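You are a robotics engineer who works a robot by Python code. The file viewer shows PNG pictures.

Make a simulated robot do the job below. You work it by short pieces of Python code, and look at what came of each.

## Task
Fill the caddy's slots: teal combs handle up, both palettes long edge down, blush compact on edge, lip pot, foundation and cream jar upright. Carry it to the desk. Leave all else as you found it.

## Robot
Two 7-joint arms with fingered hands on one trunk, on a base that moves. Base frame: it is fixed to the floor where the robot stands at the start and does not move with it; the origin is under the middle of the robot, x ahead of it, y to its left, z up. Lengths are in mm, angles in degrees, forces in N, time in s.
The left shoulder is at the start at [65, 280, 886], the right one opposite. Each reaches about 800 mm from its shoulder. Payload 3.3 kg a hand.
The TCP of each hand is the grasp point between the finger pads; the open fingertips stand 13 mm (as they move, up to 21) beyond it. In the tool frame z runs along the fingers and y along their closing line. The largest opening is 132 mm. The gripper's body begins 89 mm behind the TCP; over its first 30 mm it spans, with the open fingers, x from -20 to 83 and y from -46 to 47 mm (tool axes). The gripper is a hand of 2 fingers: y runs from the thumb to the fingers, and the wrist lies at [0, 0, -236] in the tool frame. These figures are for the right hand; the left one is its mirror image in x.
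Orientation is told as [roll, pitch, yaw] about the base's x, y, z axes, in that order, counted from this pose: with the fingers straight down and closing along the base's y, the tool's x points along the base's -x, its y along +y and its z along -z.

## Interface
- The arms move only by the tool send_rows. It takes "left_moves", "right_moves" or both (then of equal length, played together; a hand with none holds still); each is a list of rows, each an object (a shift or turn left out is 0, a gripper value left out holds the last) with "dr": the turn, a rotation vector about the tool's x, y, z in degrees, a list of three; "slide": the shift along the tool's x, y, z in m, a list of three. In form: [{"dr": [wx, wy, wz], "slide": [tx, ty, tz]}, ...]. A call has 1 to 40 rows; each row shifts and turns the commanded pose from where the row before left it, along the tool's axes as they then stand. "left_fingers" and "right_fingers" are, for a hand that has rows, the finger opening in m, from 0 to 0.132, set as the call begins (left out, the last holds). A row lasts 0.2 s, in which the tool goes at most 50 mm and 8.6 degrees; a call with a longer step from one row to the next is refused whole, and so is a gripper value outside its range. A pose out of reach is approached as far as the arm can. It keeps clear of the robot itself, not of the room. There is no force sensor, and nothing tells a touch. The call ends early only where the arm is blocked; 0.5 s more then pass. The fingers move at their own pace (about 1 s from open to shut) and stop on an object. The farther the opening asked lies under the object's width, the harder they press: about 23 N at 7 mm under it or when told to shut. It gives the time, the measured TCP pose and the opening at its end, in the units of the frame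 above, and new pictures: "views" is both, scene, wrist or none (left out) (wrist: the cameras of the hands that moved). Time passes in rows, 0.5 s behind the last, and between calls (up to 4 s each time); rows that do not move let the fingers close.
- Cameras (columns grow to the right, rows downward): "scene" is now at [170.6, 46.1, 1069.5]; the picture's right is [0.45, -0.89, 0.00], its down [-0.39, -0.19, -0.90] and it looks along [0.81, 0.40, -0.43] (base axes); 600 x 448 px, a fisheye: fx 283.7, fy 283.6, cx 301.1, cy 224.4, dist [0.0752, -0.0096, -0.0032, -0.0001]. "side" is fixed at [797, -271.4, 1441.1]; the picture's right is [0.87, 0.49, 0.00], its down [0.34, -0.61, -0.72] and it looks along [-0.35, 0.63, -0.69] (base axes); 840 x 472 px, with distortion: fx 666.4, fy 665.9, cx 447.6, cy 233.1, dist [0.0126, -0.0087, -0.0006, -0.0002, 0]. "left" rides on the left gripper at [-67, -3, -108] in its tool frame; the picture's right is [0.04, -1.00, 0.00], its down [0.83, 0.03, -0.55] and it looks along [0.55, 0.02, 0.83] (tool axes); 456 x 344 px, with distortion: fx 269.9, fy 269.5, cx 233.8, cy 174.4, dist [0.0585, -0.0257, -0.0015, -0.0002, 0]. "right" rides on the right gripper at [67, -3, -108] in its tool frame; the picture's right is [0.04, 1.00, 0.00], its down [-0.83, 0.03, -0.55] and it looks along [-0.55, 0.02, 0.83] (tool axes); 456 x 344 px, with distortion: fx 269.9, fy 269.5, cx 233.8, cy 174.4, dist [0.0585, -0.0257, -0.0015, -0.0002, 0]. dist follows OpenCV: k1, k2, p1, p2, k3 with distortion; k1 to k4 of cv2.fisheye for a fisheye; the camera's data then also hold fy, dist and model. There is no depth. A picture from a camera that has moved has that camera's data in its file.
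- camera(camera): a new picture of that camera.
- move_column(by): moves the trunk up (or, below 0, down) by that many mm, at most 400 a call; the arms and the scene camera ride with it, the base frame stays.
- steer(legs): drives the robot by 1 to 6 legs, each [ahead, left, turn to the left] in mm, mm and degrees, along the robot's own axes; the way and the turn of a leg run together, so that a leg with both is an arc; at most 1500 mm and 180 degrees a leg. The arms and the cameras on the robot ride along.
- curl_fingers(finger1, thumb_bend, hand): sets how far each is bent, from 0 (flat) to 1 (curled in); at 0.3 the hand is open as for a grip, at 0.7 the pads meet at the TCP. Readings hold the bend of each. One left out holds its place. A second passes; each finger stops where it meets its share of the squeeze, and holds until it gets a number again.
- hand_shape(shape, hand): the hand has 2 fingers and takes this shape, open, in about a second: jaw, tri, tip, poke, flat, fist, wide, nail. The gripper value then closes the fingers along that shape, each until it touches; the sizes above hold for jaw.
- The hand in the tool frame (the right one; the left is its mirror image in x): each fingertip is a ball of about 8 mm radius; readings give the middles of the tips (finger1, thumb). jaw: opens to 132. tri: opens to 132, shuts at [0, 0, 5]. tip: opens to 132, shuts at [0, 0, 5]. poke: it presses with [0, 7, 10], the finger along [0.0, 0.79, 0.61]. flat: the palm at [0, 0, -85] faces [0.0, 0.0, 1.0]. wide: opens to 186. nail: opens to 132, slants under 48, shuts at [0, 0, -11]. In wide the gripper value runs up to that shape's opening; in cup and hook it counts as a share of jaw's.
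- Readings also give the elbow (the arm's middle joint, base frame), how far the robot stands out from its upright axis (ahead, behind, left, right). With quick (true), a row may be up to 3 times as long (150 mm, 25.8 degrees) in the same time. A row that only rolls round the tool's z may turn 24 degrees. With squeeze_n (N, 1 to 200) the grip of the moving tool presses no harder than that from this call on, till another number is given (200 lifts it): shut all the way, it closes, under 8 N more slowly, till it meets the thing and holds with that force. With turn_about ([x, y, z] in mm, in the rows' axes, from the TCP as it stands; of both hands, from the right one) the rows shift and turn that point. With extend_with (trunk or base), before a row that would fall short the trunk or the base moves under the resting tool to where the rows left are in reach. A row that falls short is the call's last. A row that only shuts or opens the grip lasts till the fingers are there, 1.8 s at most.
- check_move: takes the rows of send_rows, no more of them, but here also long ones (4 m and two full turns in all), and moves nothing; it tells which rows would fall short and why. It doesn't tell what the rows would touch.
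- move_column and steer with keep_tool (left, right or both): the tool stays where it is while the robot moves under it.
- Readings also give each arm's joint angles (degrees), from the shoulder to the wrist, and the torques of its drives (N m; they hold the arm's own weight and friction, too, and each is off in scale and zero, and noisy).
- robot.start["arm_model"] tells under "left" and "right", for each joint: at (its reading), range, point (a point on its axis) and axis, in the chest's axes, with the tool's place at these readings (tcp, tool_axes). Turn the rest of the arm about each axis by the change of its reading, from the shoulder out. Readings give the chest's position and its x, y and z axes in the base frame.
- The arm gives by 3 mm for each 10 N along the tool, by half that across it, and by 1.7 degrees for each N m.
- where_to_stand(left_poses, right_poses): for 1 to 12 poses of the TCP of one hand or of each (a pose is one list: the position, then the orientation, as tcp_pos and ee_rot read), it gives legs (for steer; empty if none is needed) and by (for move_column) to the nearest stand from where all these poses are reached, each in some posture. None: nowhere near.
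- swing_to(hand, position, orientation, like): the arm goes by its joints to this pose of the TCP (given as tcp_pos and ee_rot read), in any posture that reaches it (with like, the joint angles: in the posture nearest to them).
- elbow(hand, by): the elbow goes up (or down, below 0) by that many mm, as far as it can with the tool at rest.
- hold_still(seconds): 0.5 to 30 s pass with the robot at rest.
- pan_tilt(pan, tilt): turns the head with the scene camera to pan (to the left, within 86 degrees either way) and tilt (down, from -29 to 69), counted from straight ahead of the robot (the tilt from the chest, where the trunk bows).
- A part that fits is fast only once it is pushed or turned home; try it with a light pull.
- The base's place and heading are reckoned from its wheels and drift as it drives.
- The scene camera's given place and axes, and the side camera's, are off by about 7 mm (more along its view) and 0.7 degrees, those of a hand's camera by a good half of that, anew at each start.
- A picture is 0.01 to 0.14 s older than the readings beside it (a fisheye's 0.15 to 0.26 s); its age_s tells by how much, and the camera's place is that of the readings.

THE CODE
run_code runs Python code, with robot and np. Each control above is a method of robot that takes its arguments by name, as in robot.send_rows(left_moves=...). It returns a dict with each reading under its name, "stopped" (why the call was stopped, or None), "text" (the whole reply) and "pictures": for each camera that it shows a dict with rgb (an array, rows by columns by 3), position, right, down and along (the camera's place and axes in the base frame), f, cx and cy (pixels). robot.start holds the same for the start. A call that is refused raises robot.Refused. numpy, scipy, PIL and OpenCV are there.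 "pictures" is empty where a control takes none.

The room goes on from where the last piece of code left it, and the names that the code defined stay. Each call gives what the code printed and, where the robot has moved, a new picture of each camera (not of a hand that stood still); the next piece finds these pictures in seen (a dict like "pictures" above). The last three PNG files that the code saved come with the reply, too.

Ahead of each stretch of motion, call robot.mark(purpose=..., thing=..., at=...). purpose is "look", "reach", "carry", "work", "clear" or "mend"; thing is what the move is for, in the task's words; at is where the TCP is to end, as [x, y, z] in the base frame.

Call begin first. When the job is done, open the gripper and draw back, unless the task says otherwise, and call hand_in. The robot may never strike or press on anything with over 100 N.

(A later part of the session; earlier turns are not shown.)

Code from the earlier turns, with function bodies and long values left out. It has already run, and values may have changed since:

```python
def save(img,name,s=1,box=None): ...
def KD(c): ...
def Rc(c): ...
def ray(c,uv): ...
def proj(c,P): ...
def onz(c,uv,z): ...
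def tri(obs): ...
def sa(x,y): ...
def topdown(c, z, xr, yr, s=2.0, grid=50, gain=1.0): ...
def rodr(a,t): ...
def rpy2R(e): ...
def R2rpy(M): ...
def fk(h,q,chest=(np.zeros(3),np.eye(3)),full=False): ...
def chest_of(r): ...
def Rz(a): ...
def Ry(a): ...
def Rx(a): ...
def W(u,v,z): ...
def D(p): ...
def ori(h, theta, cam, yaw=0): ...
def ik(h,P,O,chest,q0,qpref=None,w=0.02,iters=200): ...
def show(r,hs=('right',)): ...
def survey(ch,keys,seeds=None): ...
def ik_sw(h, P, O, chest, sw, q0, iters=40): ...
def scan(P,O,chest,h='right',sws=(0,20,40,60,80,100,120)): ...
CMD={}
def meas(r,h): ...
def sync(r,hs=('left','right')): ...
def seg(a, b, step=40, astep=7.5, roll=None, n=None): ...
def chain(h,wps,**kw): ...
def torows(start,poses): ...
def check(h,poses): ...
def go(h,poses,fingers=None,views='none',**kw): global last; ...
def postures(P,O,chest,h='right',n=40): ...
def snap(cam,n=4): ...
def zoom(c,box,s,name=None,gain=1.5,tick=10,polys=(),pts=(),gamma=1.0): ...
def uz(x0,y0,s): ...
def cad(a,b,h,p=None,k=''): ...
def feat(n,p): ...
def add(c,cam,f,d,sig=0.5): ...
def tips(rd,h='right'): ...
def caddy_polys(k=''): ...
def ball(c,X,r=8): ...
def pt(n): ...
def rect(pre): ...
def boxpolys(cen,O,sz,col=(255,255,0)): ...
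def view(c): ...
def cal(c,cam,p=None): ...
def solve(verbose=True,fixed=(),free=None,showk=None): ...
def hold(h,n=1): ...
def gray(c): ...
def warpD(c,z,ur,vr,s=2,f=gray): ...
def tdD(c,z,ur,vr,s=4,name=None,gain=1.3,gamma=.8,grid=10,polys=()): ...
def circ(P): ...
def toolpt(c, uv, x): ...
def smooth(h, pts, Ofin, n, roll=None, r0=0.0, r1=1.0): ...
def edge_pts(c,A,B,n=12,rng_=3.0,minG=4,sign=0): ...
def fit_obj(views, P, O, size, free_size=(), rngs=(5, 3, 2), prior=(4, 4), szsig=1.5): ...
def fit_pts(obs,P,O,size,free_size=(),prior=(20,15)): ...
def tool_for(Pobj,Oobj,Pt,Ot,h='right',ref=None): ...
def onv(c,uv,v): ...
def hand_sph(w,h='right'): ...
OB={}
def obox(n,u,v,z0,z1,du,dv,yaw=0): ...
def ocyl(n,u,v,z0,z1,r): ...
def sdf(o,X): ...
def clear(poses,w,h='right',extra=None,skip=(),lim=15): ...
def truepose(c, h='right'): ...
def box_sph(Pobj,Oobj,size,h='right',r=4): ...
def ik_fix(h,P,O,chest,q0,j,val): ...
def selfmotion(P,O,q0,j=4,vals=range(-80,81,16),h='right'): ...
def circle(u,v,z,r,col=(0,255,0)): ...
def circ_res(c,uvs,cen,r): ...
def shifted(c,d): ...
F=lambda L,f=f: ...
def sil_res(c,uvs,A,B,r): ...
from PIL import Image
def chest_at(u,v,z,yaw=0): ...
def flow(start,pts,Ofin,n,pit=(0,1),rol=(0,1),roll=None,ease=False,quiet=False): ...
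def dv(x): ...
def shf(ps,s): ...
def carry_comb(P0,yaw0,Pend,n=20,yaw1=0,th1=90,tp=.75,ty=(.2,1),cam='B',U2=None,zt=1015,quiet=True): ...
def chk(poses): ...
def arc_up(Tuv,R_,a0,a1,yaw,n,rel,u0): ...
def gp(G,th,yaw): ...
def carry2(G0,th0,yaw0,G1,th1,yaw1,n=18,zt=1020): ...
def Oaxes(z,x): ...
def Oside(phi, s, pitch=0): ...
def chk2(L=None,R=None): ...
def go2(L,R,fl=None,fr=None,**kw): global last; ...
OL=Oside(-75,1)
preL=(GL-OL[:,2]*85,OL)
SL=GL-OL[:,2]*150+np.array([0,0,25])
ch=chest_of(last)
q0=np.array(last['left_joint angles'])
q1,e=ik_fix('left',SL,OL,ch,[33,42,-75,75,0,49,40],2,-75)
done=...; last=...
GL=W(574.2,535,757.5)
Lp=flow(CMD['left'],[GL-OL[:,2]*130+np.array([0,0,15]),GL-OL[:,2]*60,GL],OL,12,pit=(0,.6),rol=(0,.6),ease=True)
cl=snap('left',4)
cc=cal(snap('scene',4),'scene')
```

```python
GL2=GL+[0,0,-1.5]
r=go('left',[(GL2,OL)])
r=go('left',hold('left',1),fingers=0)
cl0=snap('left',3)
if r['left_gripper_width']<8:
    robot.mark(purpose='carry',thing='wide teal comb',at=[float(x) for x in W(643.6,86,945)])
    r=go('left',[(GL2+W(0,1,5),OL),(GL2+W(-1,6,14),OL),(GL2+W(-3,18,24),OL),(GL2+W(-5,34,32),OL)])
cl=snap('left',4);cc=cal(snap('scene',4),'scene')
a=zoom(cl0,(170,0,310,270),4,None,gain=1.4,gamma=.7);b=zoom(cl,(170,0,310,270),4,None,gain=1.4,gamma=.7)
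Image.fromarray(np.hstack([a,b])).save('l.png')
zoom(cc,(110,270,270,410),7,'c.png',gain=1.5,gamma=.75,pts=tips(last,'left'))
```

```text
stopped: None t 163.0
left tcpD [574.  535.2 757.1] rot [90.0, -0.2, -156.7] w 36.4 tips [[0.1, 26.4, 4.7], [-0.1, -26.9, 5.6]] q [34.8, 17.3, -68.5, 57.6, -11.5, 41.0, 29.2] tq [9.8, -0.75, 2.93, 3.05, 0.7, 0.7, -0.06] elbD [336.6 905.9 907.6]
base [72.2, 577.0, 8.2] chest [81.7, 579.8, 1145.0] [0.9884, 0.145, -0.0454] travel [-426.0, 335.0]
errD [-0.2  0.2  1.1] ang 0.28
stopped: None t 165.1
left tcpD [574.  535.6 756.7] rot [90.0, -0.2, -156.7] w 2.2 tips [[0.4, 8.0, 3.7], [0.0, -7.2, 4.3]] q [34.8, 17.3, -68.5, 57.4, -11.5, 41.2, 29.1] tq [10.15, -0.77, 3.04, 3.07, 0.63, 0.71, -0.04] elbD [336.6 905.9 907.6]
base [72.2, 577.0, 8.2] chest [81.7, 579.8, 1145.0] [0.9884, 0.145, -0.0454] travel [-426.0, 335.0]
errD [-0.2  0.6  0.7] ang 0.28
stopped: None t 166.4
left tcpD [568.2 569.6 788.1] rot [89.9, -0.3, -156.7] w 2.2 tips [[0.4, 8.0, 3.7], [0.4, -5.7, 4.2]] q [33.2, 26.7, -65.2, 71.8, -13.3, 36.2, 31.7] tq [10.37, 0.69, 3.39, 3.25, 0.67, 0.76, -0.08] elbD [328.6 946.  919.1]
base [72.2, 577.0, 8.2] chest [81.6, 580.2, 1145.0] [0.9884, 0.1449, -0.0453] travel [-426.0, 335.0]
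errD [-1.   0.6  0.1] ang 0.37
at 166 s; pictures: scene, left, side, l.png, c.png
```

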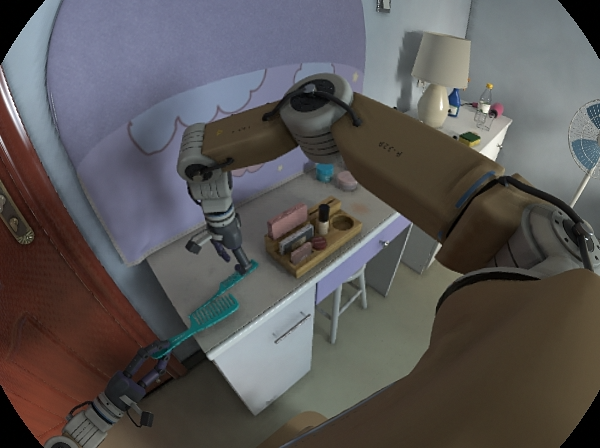

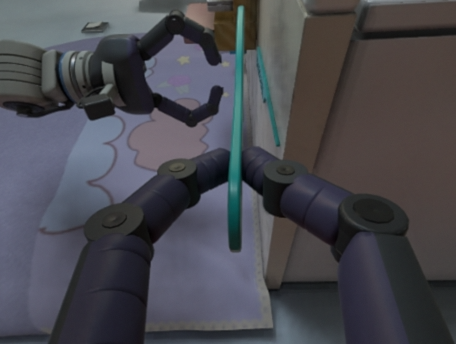

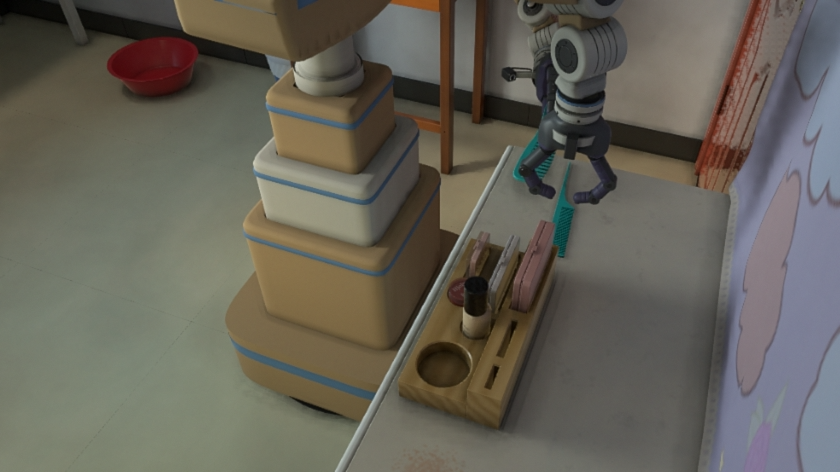

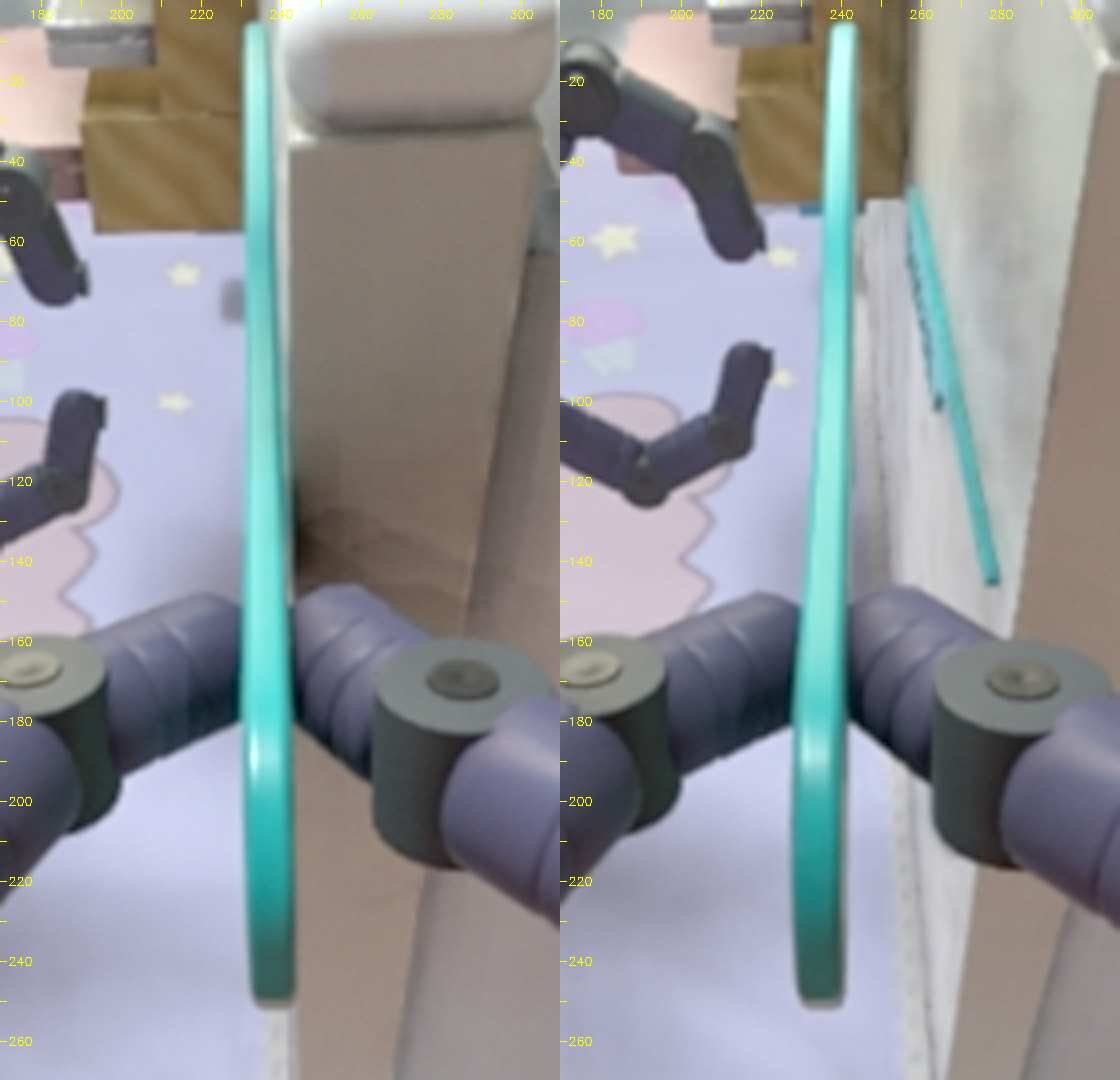

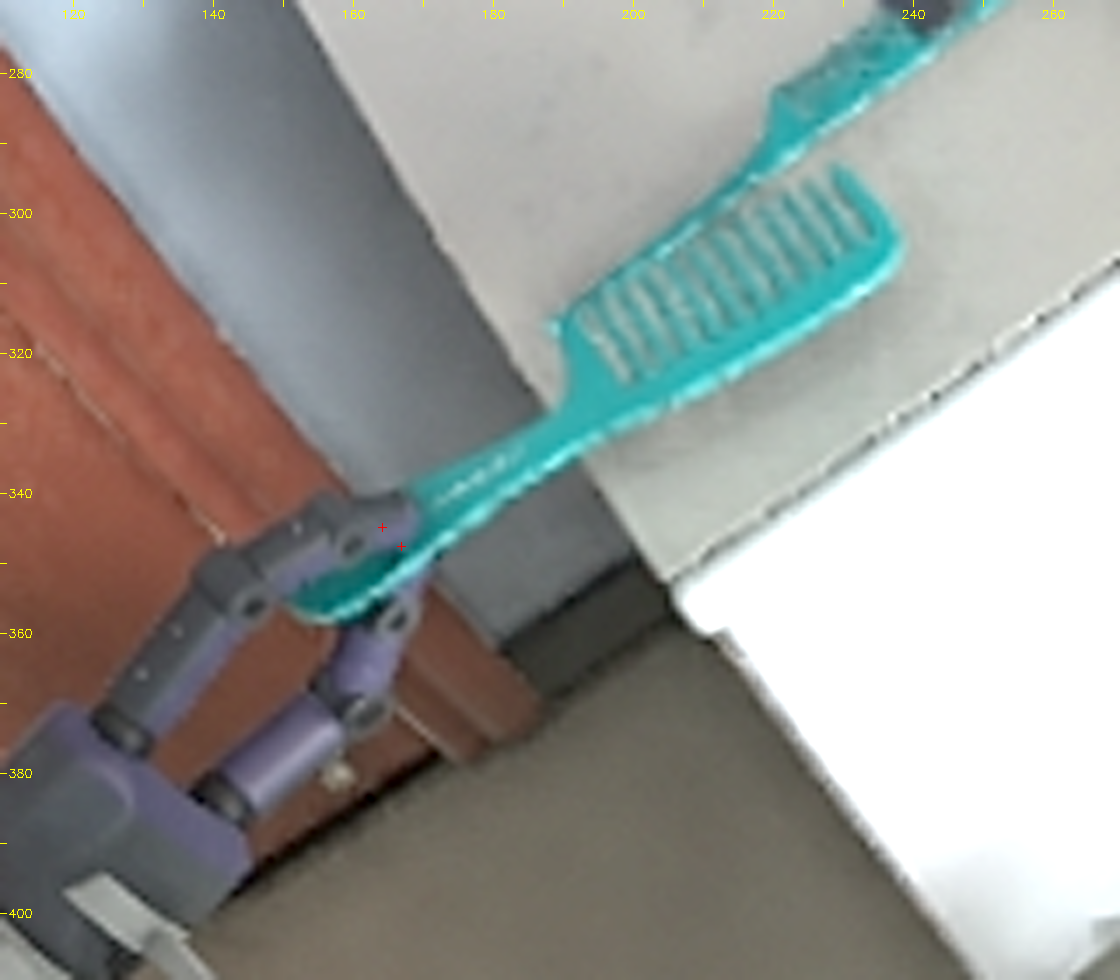

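```python
OLi=ori('left',15,'A',-90)
# wide comb in the left tool frame (as it lay at the grip): head end corners, handle end
Pg,Og=GL2,OL
def toT(uvz): return Og.T@(W(*uvz)-Pg)
wc_pts=np.array([toT(p) for p in [(558.5,362,757.3),(603,359,757.3),(607.5,455,757.3),(564,455,757.3),(576,570,757.3),(583,358,757.3)]]);print(wc_pts.round(1))
print('in insertion pose',[dv(OLi@p).round(1) for p in wc_pts])
for bu,bv in [(195,60),(210,40),(180,40)]:
    du_,dv_=bu-153,bv-561
    Ph=W(643.6-du_,86-dv_,1065)
    Lp=flow(CMD['left'],[W(566,590,850),W(575,605,970),Ph],OLi,20,pit=(.1,1),rol=(.1,1),ease=True)
    print(bu,bv,D(Ph),chk2(L=Lp+[(Ph+[0,0,-125],OLi)]))
    for m,q,e in postures(Ph,OLi,ch,'left',n=30)[:2]: print('   ',round(m),q.round(0),e.round(0))
print(D(np.r_[last['robot x, y, heading'][:2],0]))
print([D(p+o@wc_pts[5]).round() for p,o in Lp])
```

```text
[[-59.9   1.3 163. ]
 [-17.7   1.3 177.5]
 [ 11.5   1.3  85.9]
 [-30.6   1.3  74.6]
 [ 10.8   1.3 -33.3]
 [-37.3   1.3 173.2]]
in insertion pose [array([  -1.3,   15.7, -173. ]), array([  -1.3,  -28.8, -176. ]), array([ -1.3, -33.3, -80. ]), array([ -1.3,  10.2, -80. ]), array([-1.3, -1.8, 35. ]), array([  -1.3,   -8.8, -177. ])]
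max step 18.1 max turn 7.0
195 60 [ 601.6  587.  1065. ] OK
    17 [ 134.   -6. -123.   60.  -57.   60.  -12.] [ 402.  788. 1324.]
    13 [ 130.   -8. -117.   52.  -71.   57.  -24.] [ 409.  778. 1311.]
max step 17.7 max turn 7.0
210 40 [ 586.6  607.  1065. ] OK
    14 [ 131.    0. -112.   65.  -70.   51.  -19.] [ 410.  818. 1321.]
    1 [ 146.   -4. -146.   79.   -7.   61.   23.] [ 367.  808. 1365.]
max step 18.3 max turn 7.0
180 40 [ 616.6  607.  1065. ] OK
    16 [ 132.   -7. -124.   53.  -64.   61.  -22.] [ 409.  786. 1314.]
    6 [ 128.  -10. -121.   43.  -78.   60.  -35.] [ 414.  768. 1299.]
[152.8 561.1   0. ]
[array([577., 395., 797.]), array([576., 399., 807.]), array([575., 404., 802.]), array([573., 410., 798.]), array([572., 418., 797.]), array([571., 426., 797.]), array([571., 435., 799.]), array([571., 445., 802.]), array([571., 456., 807.]), array([572., 468., 813.]), array([573., 480., 820.]), array([574., 493., 827.]), array([576., 506., 835.]), array([580., 520., 843.]), array([586., 533., 851.]), array([592., 547., 859.]), array([598., 560., 867.]), array([605., 573., 875.]), array([610., 586., 882.]), array([615., 598., 888.])]
at 166 s; pictures: scene, side
```

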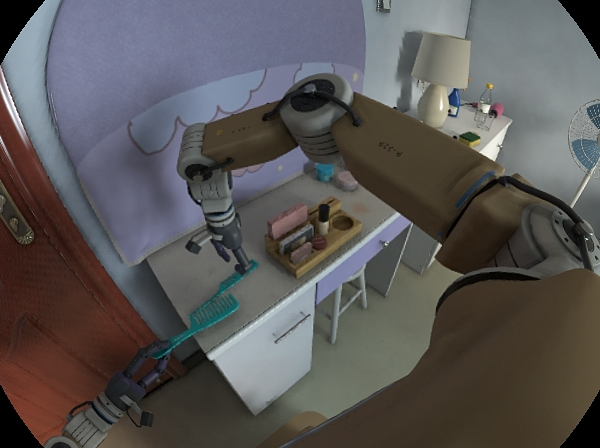

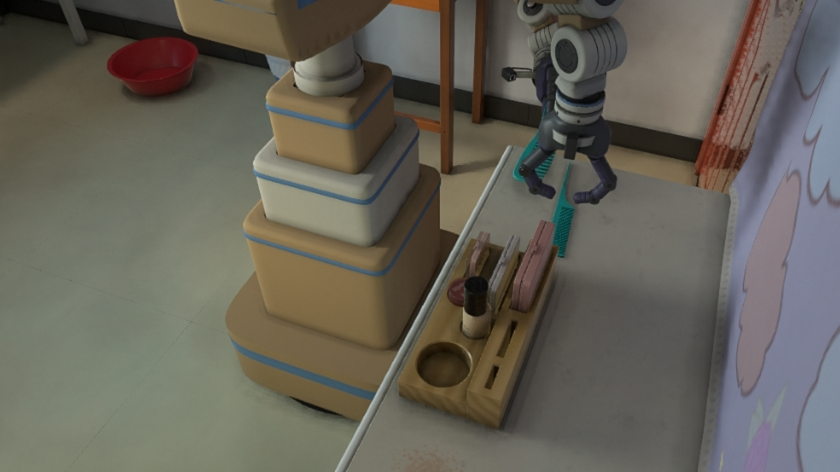

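```python
cr=cal(snap('right',4),'right');cr_tail=cr
tdD(cr,758.5,(600,690),(270,430),8,'r_top.png',gain=1.4)
for px in [(213,170),(265.5,175)]: print(D(onz(cr,px,meas(last,'right')[0][2]+11.5)).round(1))
print(D(meas(last,'right')[0]),D(CMD['right'][0]))
```

```text
[633.1 345.1 812.1]
[657.1 345.9 812.1]
[643.5 346.3 800.6] [646. 346. 800.]
at 166 s; pictures: r_top.png
```

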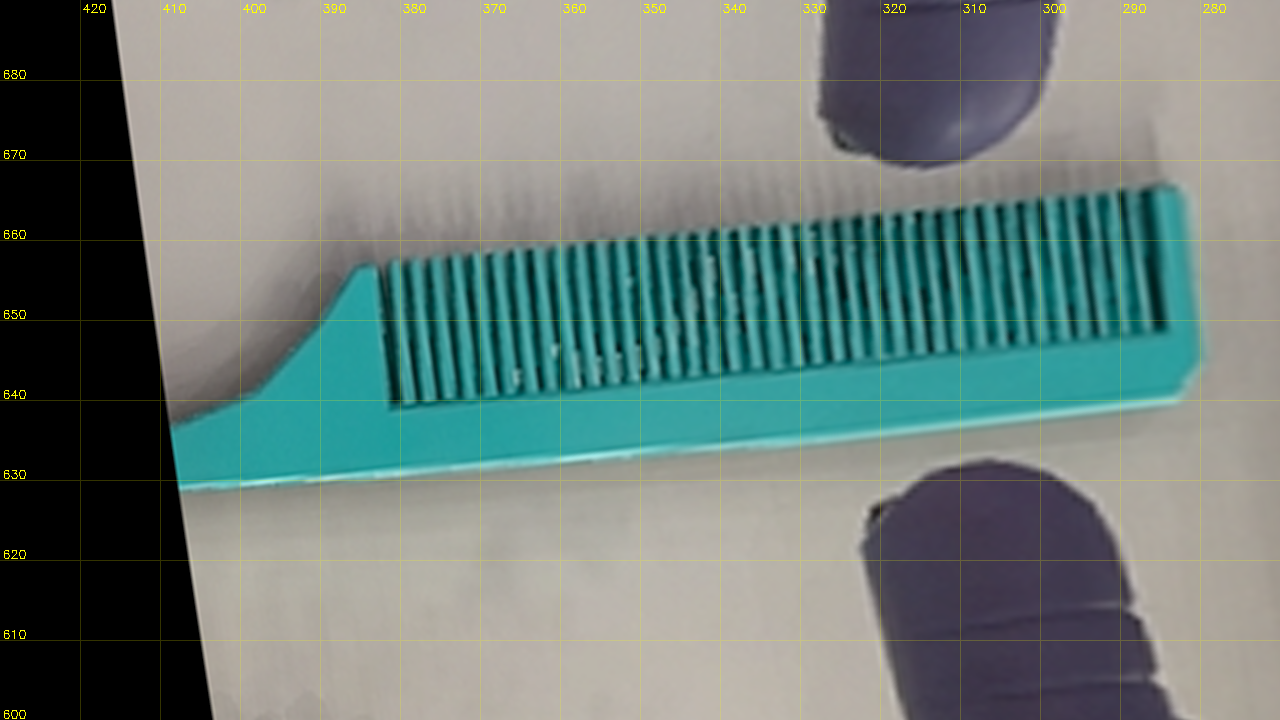

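```python
Ph=W(601.6,587,1065)
Lp=flow(CMD['left'],[W(566,590,850),W(575,600,970),Ph],OLi,20,pit=(.1,1),rol=(.1,1),ease=True)
Ot=ori('right',0,'B',95.2)
Rp=hold('right',10)+seg(CMD['right'],(W(648.3,346,759),Ot),n=10)
print(chk2(Lp,Rp))
robot.mark(purpose='carry',thing='wide teal comb',at=[float(x) for x in Ph])
r=go2(Lp,Rp,fr=38)
cr=cal(snap('right',3),'right');cl=snap('left',3)
zoom(cr,(130,0,350,344),3.5,'r.png',gain=1.5,gamma=.75,pts=tips(last))
zoom(cl,(170,0,310,270),4,'l.png',gain=1.4,gamma=.7)
```

```text
max step 18.0 max turn 7.0
OK
stopped: None t 171.6
left tcpD [ 602.   586.9 1065.7] rot [0.3, 15.0, 97.9] w 2.2 tips [[0.4, 8.0, 3.7], [0.4, -5.7, 4.2]] q [132.2, -7.3, -118.6, 55.0, -67.9, 58.1, -20.5] tq [12.89, 3.71, 2.23, -3.94, 0.3, 0.1, -0.05] elbD [ 404.4  781.8 1312.8]
right tcpD [647.8 347.3 758.5] rot [0.0, -0.2, -76.8] w 37.9 tips [[-0.1, 27.2, -10.2], [0.1, -28.2, -11.9]] q [94.8, 9.6, -123.0, 56.6, -63.0, 19.0, 136.1] tq [17.33, 0.8, 4.0, -2.93, -0.06, -0.06, -0.04] elbD [ 469.8  258.  1138.2]
base [72.2, 577.0, 8.2] chest [80.8, 579.4, 1142.2] [0.9883, 0.1449, -0.0466] travel [-426.0, 335.0]
left errD [ 0.4 -0.1  0.7] ang 0.4
right errD [-0.5  1.3 -0.5] ang 0.22
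at 172 s; pictures: scene, right, left, side, r.png, l.png
```

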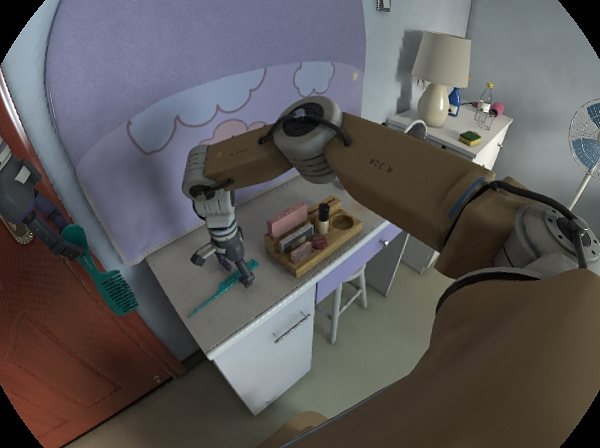

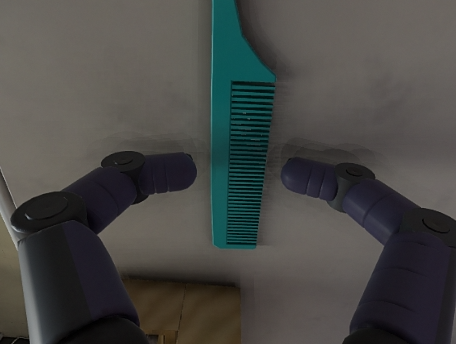

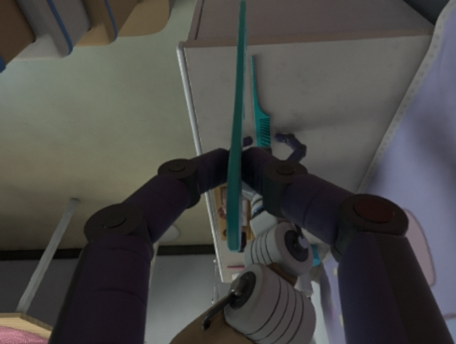

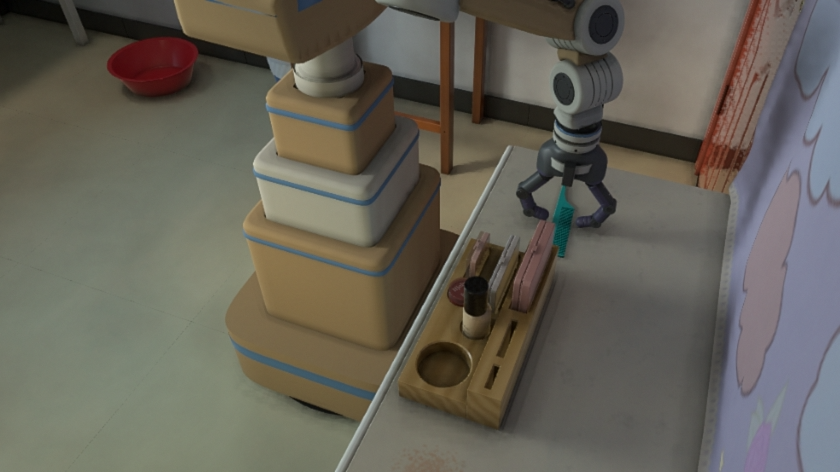

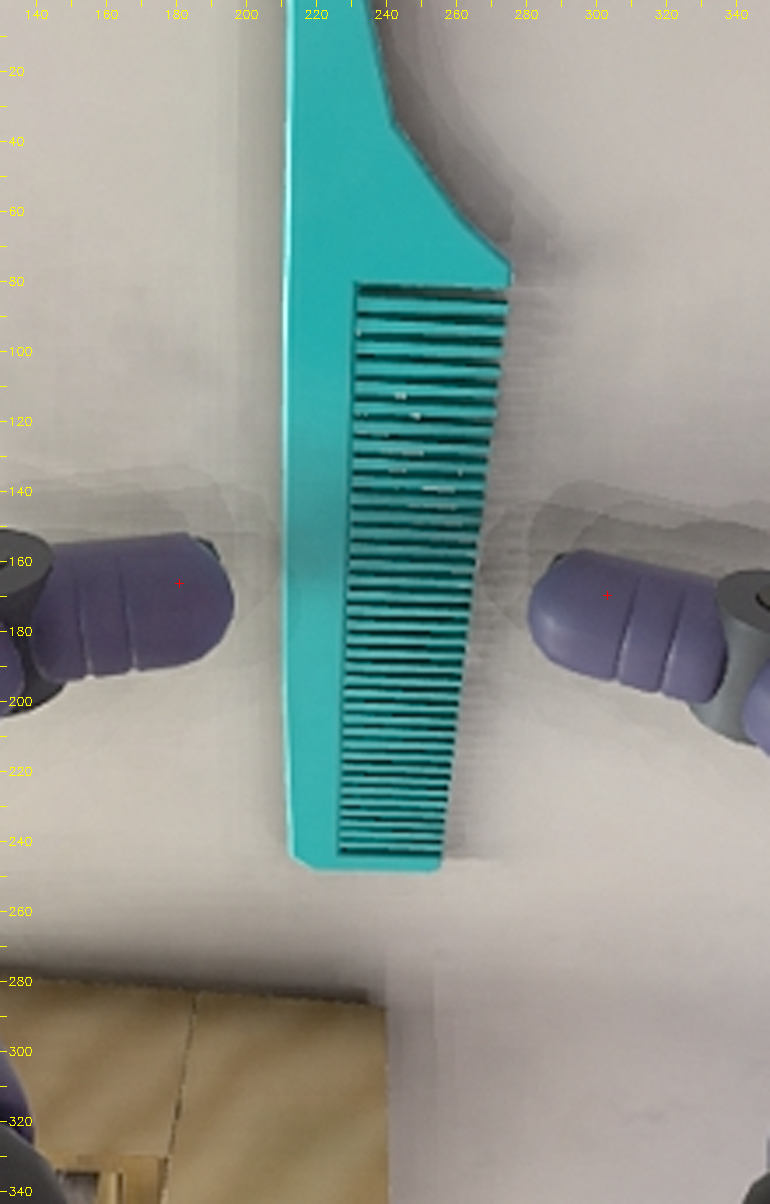

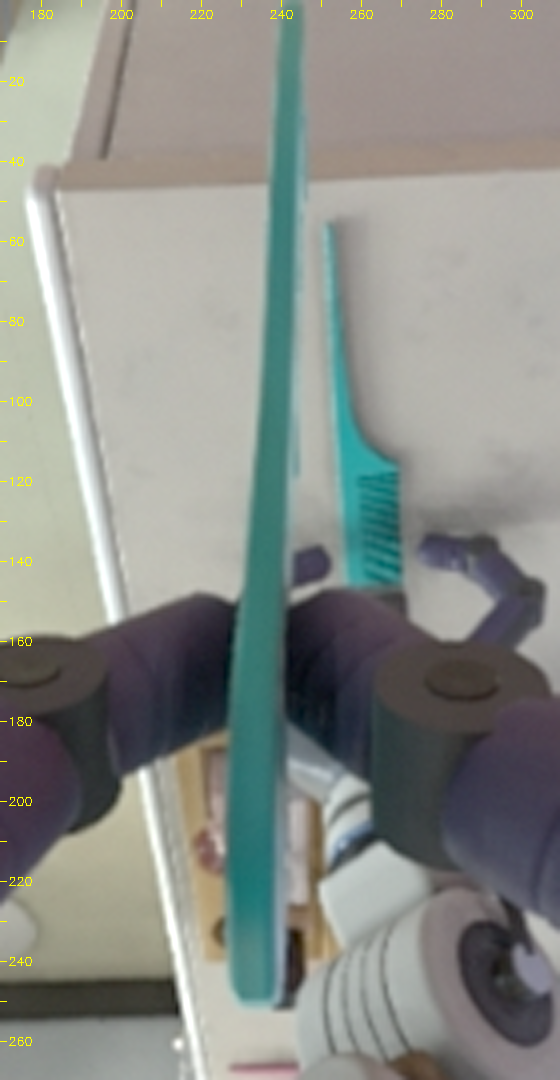

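```python
robot.mark(purpose='reach',thing='teal tail comb',at=[float(x) for x in W(648,346,752)])
r=go('right',[(W(648.2,346,755),Ot),(W(648.2,346,751),Ot)])
r=go('right',hold('right',1),fingers=0,squeeze_n=5)
cr0=cal(snap('right',3),'right')
if 21<r['right_gripper_width']<33:
    Oend=ori('right',0,'B',180)
    robot.mark(purpose='work',thing='teal tail comb',at=[float(x) for x in W(561,400,752)])
    t=np.linspace(0,1,15)[1:];s=0.5*t+0.5*(3*t**2-2*t**3)
    ps=[(W(648.2+(561-648.2)*b,346+(400-346)*b,752.8),ori('right',0,'B',95.2+84.8*b)) for a,b in zip(t,s)]
    res=chk2(R=ps);print(res)
    if res=='OK': r=go('right',ps)
cr=cal(snap('right',3),'right');cs=cal(snap('side',4),'side')
Image.fromarray(np.hstack([zoom(cr0,(150,0,330,300),3.5,None,gain=1.5,gamma=.75),zoom(cr,(150,0,330,300),3.5,None,gain=1.5,gamma=.75)])).save('r.png')
tdD(cs,758.5,(400,640),(340,460),4.4,'s_top.png',gain=1.4)
tdD(cr,758.5,(480,640),(340,460),6,'r_top.png',gain=1.3)
```

```text
stopped: None t 173.0
right tcpD [647.2 345.7 751.7] rot [0.0, -0.2, -76.8] w 37.9 tips [[-0.1, 27.2, -10.2], [0.1, -28.2, -11.9]] q [93.9, 9.3, -123.2, 55.8, -62.5, 18.7, 135.9] tq [16.96, 1.41, 4.06, -2.44, -0.12, -0.05, -0.02] elbD [ 470.2  258.4 1136.2]
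base [72.2, 577.0, 8.2] chest [80.7, 579.3, 1142.2] [0.9883, 0.145, -0.0466] travel [-426.0, 335.0]
errD [-1.  -0.3  0.7] ang 0.22
stopped: None t 174.5
right tcpD [647.  346.  751.8] rot [0.0, -0.2, -76.8] w 21.3 tips [[0.3, 16.7, -10.8], [0.5, -21.0, -11.7]] q [93.8, 9.2, -123.2, 55.7, -62.5, 18.8, 135.9] tq [16.17, 1.12, 3.51, -2.35, -0.16, 0.08, -0.05] elbD [ 468.8  261.3 1132.6]
base [72.2, 577.0, 8.2] chest [80.6, 579.3, 1142.2] [0.9883, 0.145, -0.0465] travel [-426.0, 335.0]
errD [-1.2 -0.   0.8] ang 0.22
OK
stopped: None t 177.7
right tcpD [557.6 399.3 752.9] rot [0.0, 0.0, 8.0] w 20.6 tips [[0.3, 16.7, -10.8], [-0.2, -20.3, -11.3]] q [101.6, 9.9, -128.4, 89.2, -53.4, 9.3, 79.7] tq [14.19, 1.75, 4.36, -2.02, 0.0, 0.09, -0.09] elbD [ 469.7  256.2 1173.3]
base [72.2, 577.0, 8.2] chest [82.1, 579.5, 1144.0] [0.9884, 0.145, -0.0458] travel [-426.0, 335.0]
errD [-3.4 -0.7  0.1] ang 0.1
at 178 s; pictures: scene, right, side, r.png, s_top.png, r_top.png
```

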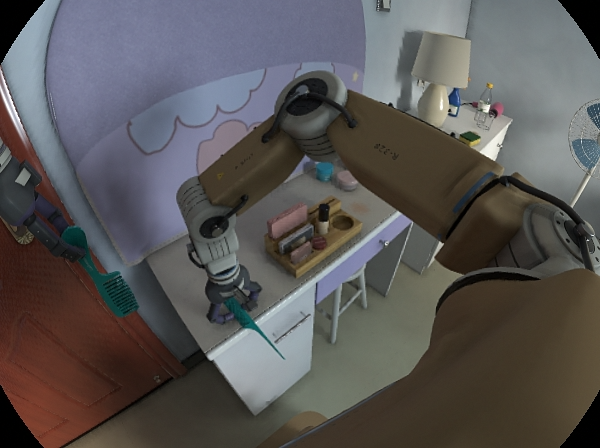

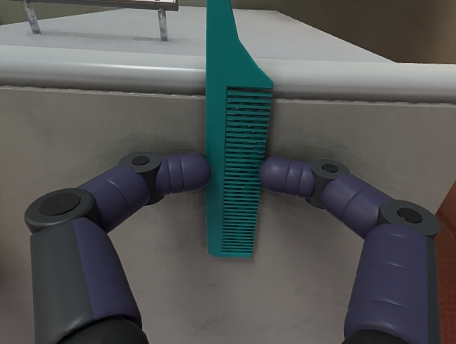

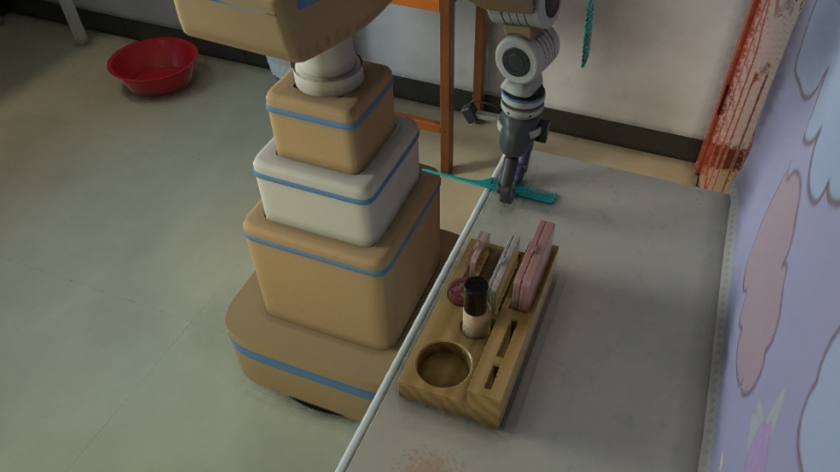

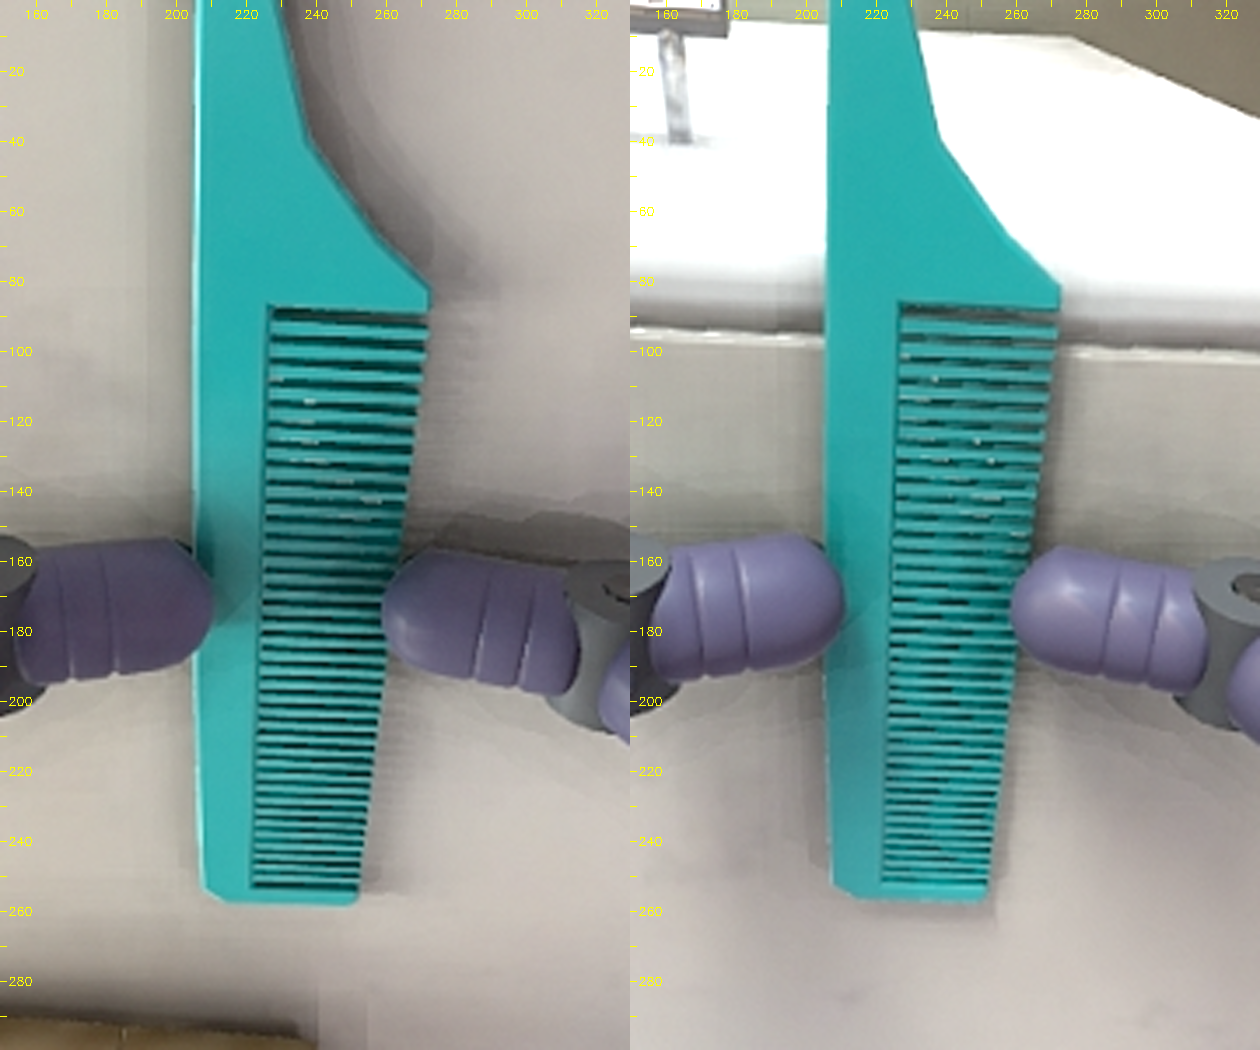

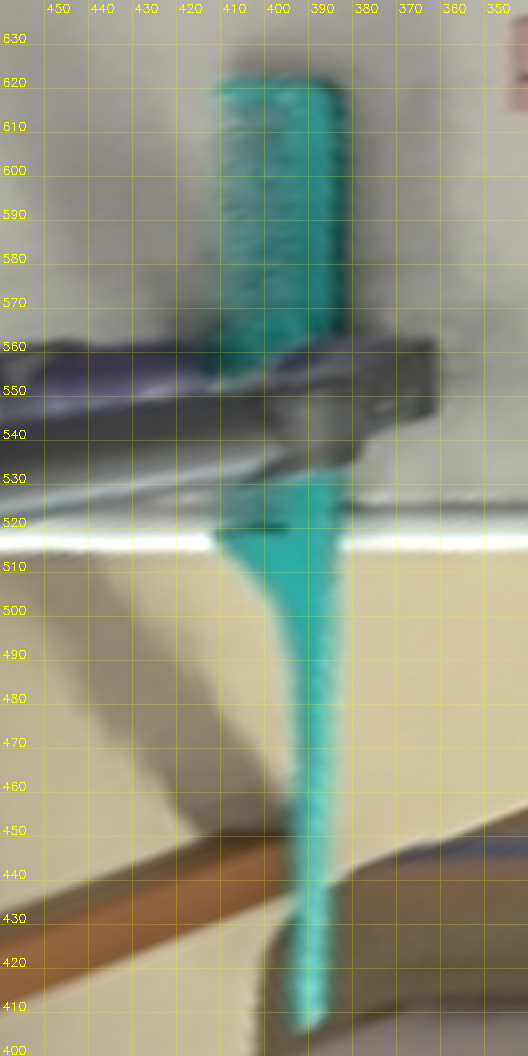

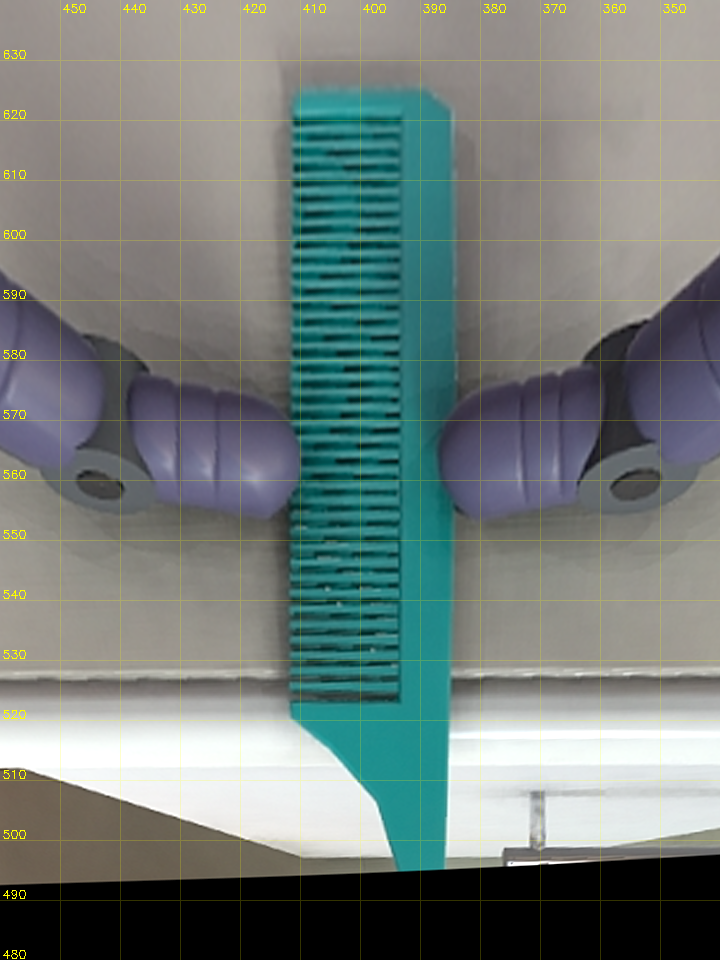

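```python
print(OB['table'][0],D(OB['table'][1]),OB['table'][3])
obox('tail',463,390,755,759,114,12);obox('thead',570,398,755,759,104,27)
OR=Oside(45,1);Gt=W(501,390.5,756.8);GR=Gt-OR[:,2]*4.5
preR=GR-OR[:,2]*65
up=[(W(561,400,762),Oend),(W(560,399,778),Oend)]
Rp=up+flow(up[-1],[W(535,378,808),W(485,345,805),W(455,340,775),preR],OR,15,pit=(0,.9),rol=(0,.9))
clear(Rp[2:],38,lim=30);clear([Rp[-1]],132,lim=40);clear([(GR-OR[:,2]*d,OR) for d in (40,20,0)],30,lim=30)
res=chk2(R=Rp+[(GR,OR)]);print(res)
if res=='OK':
    robot.mark(purpose='clear',thing='teal tail comb',at=[float(x) for x in up[-1][0]])
    r=go('right',[(W(561,400,752),Oend)],fingers=38)
    robot.mark(purpose='reach',thing='teal tail comb',at=[float(x) for x in GR])
    r=go('right',Rp)
    r=robot.hand_shape(shape='jaw',hand='right');last=r;show(r)
cr=cal(snap('right',3),'right');cs=cal(snap('side',4),'side')
zoom(cr,(100,0,380,344),3,'r.png',gain=1.4,gamma=.8,pts=[Gt,W(622,398,756.8),W(406,390,756.8)])
tdD(cs,758.5,(380,640),(300,460),4.4,'s_top.png',gain=1.4)
```

```text
b [700.   95.  742.5] [180.  435.   12.5]
max step 13.0 max turn 7.5
clear {'table': (18.5, 0, [0.0, -27.0, 5.0]), 'thead': (20.3, 0, [0.0, -27.0, 5.0])}
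clear {}
clear {'table': (10.6, 2, [0.0, -23.0, 5.0]), 'tail': (13.1, 2, [0.0, 23.0, 5.0]), 'thead': (18.9, 2, [0.0, 23.0, 5.0])}
OK
stopped: None t 179.2
right tcpD [558.5 399.9 752.3] rot [0.0, 0.0, 7.9] w 36.0 tips [[-0.6, 27.0, -11.2], [-0.5, -27.4, -11.0]] q [101.5, 10.0, -128.4, 89.1, -53.4, 9.3, 79.6] tq [15.21, 1.31, 4.48, -2.14, -0.09, -0.05, -0.05] elbD [ 467.1  256.1 1174. ]
base [72.2, 577.0, 8.2] chest [82.2, 579.5, 1144.0] [0.9884, 0.145, -0.0459] travel [-426.0, 335.0]
errD [-2.5 -0.1  0.3] ang 0.2
stopped: None t 183.1
right tcpD [450.3 341.2 757.3] rot [90.2, -0.1, -36.8] w 36.3 tips [[-0.6, 27.0, -11.2], [-0.5, -27.4, -11.0]] q [22.2, 53.5, -113.0, 89.0, 71.0, 25.5, 52.6] tq [3.91, 7.78, 1.39, 1.14, 1.03, 0.3, -0.06] elbD [233.4  64.3 960.8]
base [72.2, 577.0, 8.2] chest [79.8, 577.6, 1144.6] [0.9884, 0.145, -0.0446] travel [-426.0, 335.0]
errD [-1.6 -0.2  0.5] ang 0.25
stopped: None t 184.0
right tcpD [450.4 340.9 757.3] rot [89.8, -0.1, -37.0] w 131.1 tips [[0.3, 72.5, 5.9], [0.0, -73.7, 5.2]] q [22.3, 53.6, -113.0, 89.3, 70.9, 25.3, 52.4] tq [3.44, 7.62, 1.59, 0.96, 1.11, 0.36, -0.05] elbD [233.4  64.3 960.8]
base [72.2, 577.0, 8.2] chest [79.8, 577.6, 1144.6] [0.9884, 0.145, -0.0446] travel [-426.0, 335.0]
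at 184 s; pictures: scene, right, side, r.png, s_top.png
```

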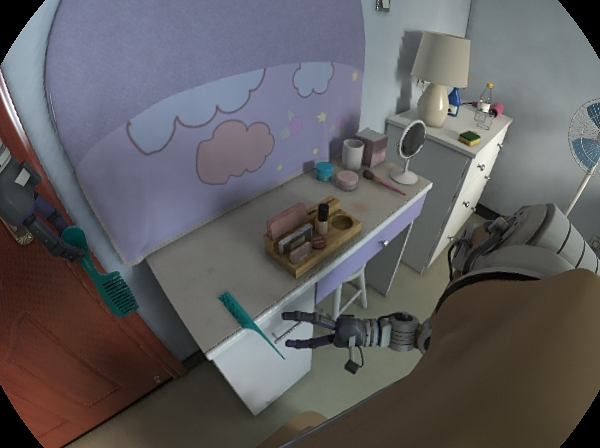

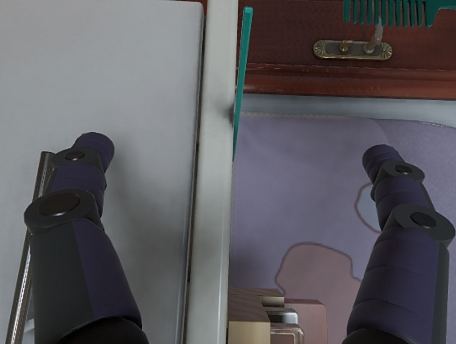

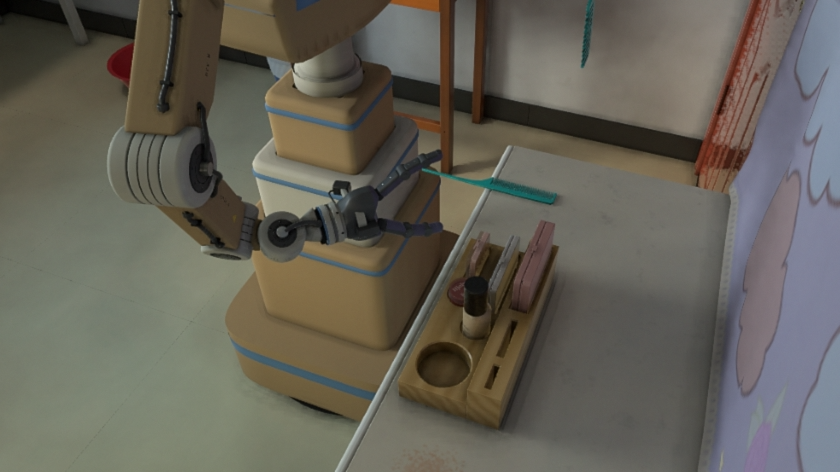

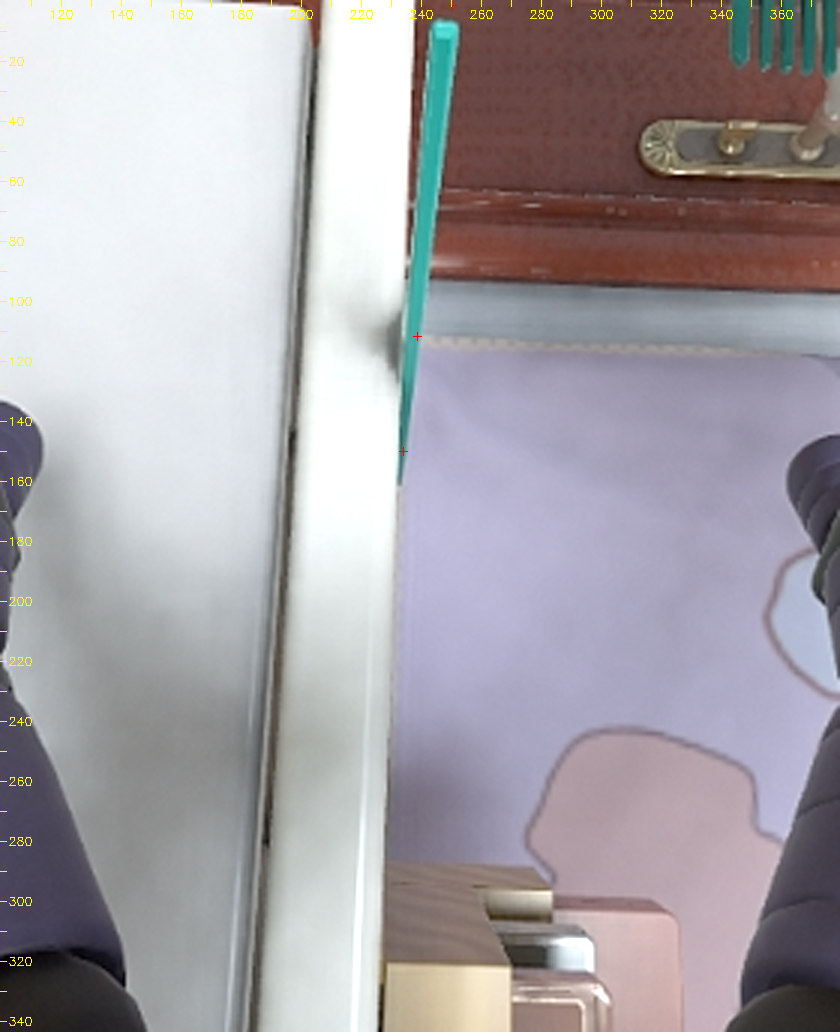

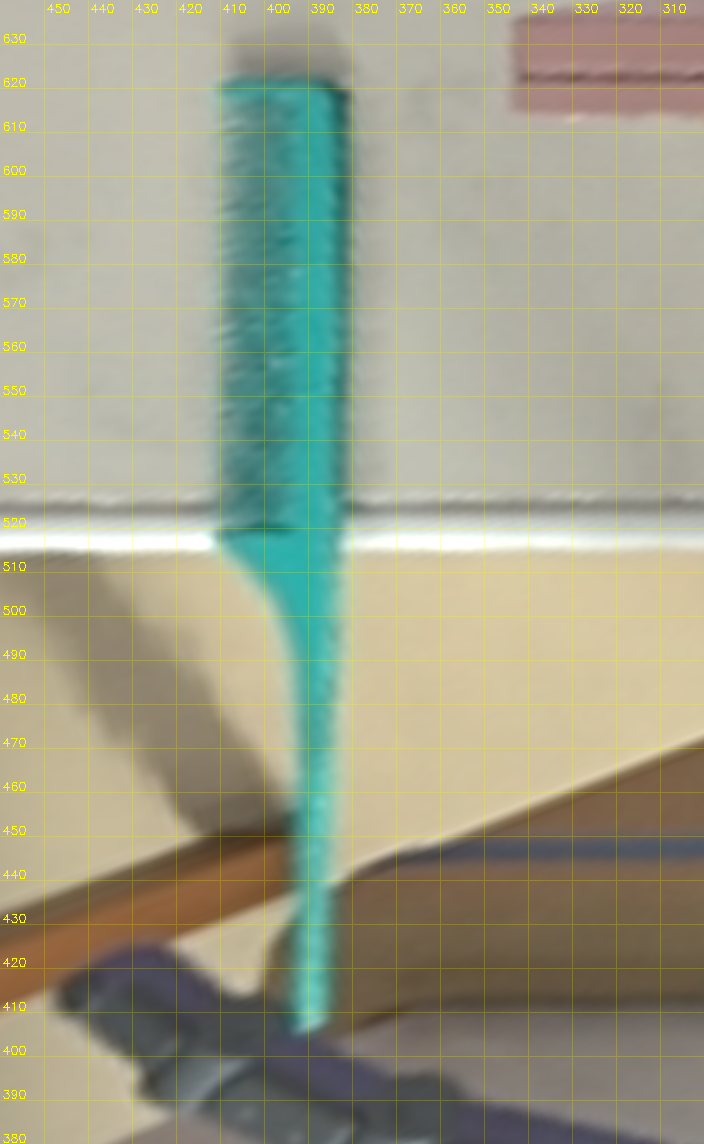

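```python
ds=[62,56,48,38,28,19,11,5,1.5,0]
GRc=GR+W(1.0,0,0)
r=go('right',[(GRc-OR[:,2]*d,OR) for d in ds],fingers=24,squeeze_n=200)
cr=cal(snap('right',3),'right');cs=cal(snap('side',6),'side')
tp=tips(last);print([D(t).round(1) for t in tp])
zoom(cr,(150,40,330,260),5,'r.png',gain=1.3,gamma=.8,pts=tp+[Gt])
zoom(cs,(440,150,520,220),14,'s.png',gain=1.3,gamma=.8,pts=tp+[Gt],polys=[ball(cs,np.array(t),8) for t in tp] if False else ())
```

```text
stopped: None t 186.3
right tcpD [495.4 386.2 756.4] rot [89.9, -0.3, -36.9] w 23.9 tips [[0.1, 14.5, 3.8], [0.1, -19.2, 4.2]] q [27.6, 47.9, -110.2, 89.1, 63.2, 19.0, 50.7] tq [5.59, 6.41, 2.36, 1.44, 1.07, 0.35, -0.05] elbD [259.6  84.8 942.9]
base [72.2, 577.0, 8.2] chest [80.1, 577.8, 1144.6] [0.9884, 0.145, -0.0448] travel [-426.0, 335.0]
errD [-3.5 -1.2 -0.4] ang 0.32
[array([497.9, 389. , 770.9]), array([498.3, 389.1, 737.2])]
at 186 s; pictures: scene, right, side, r.png, s.png
```

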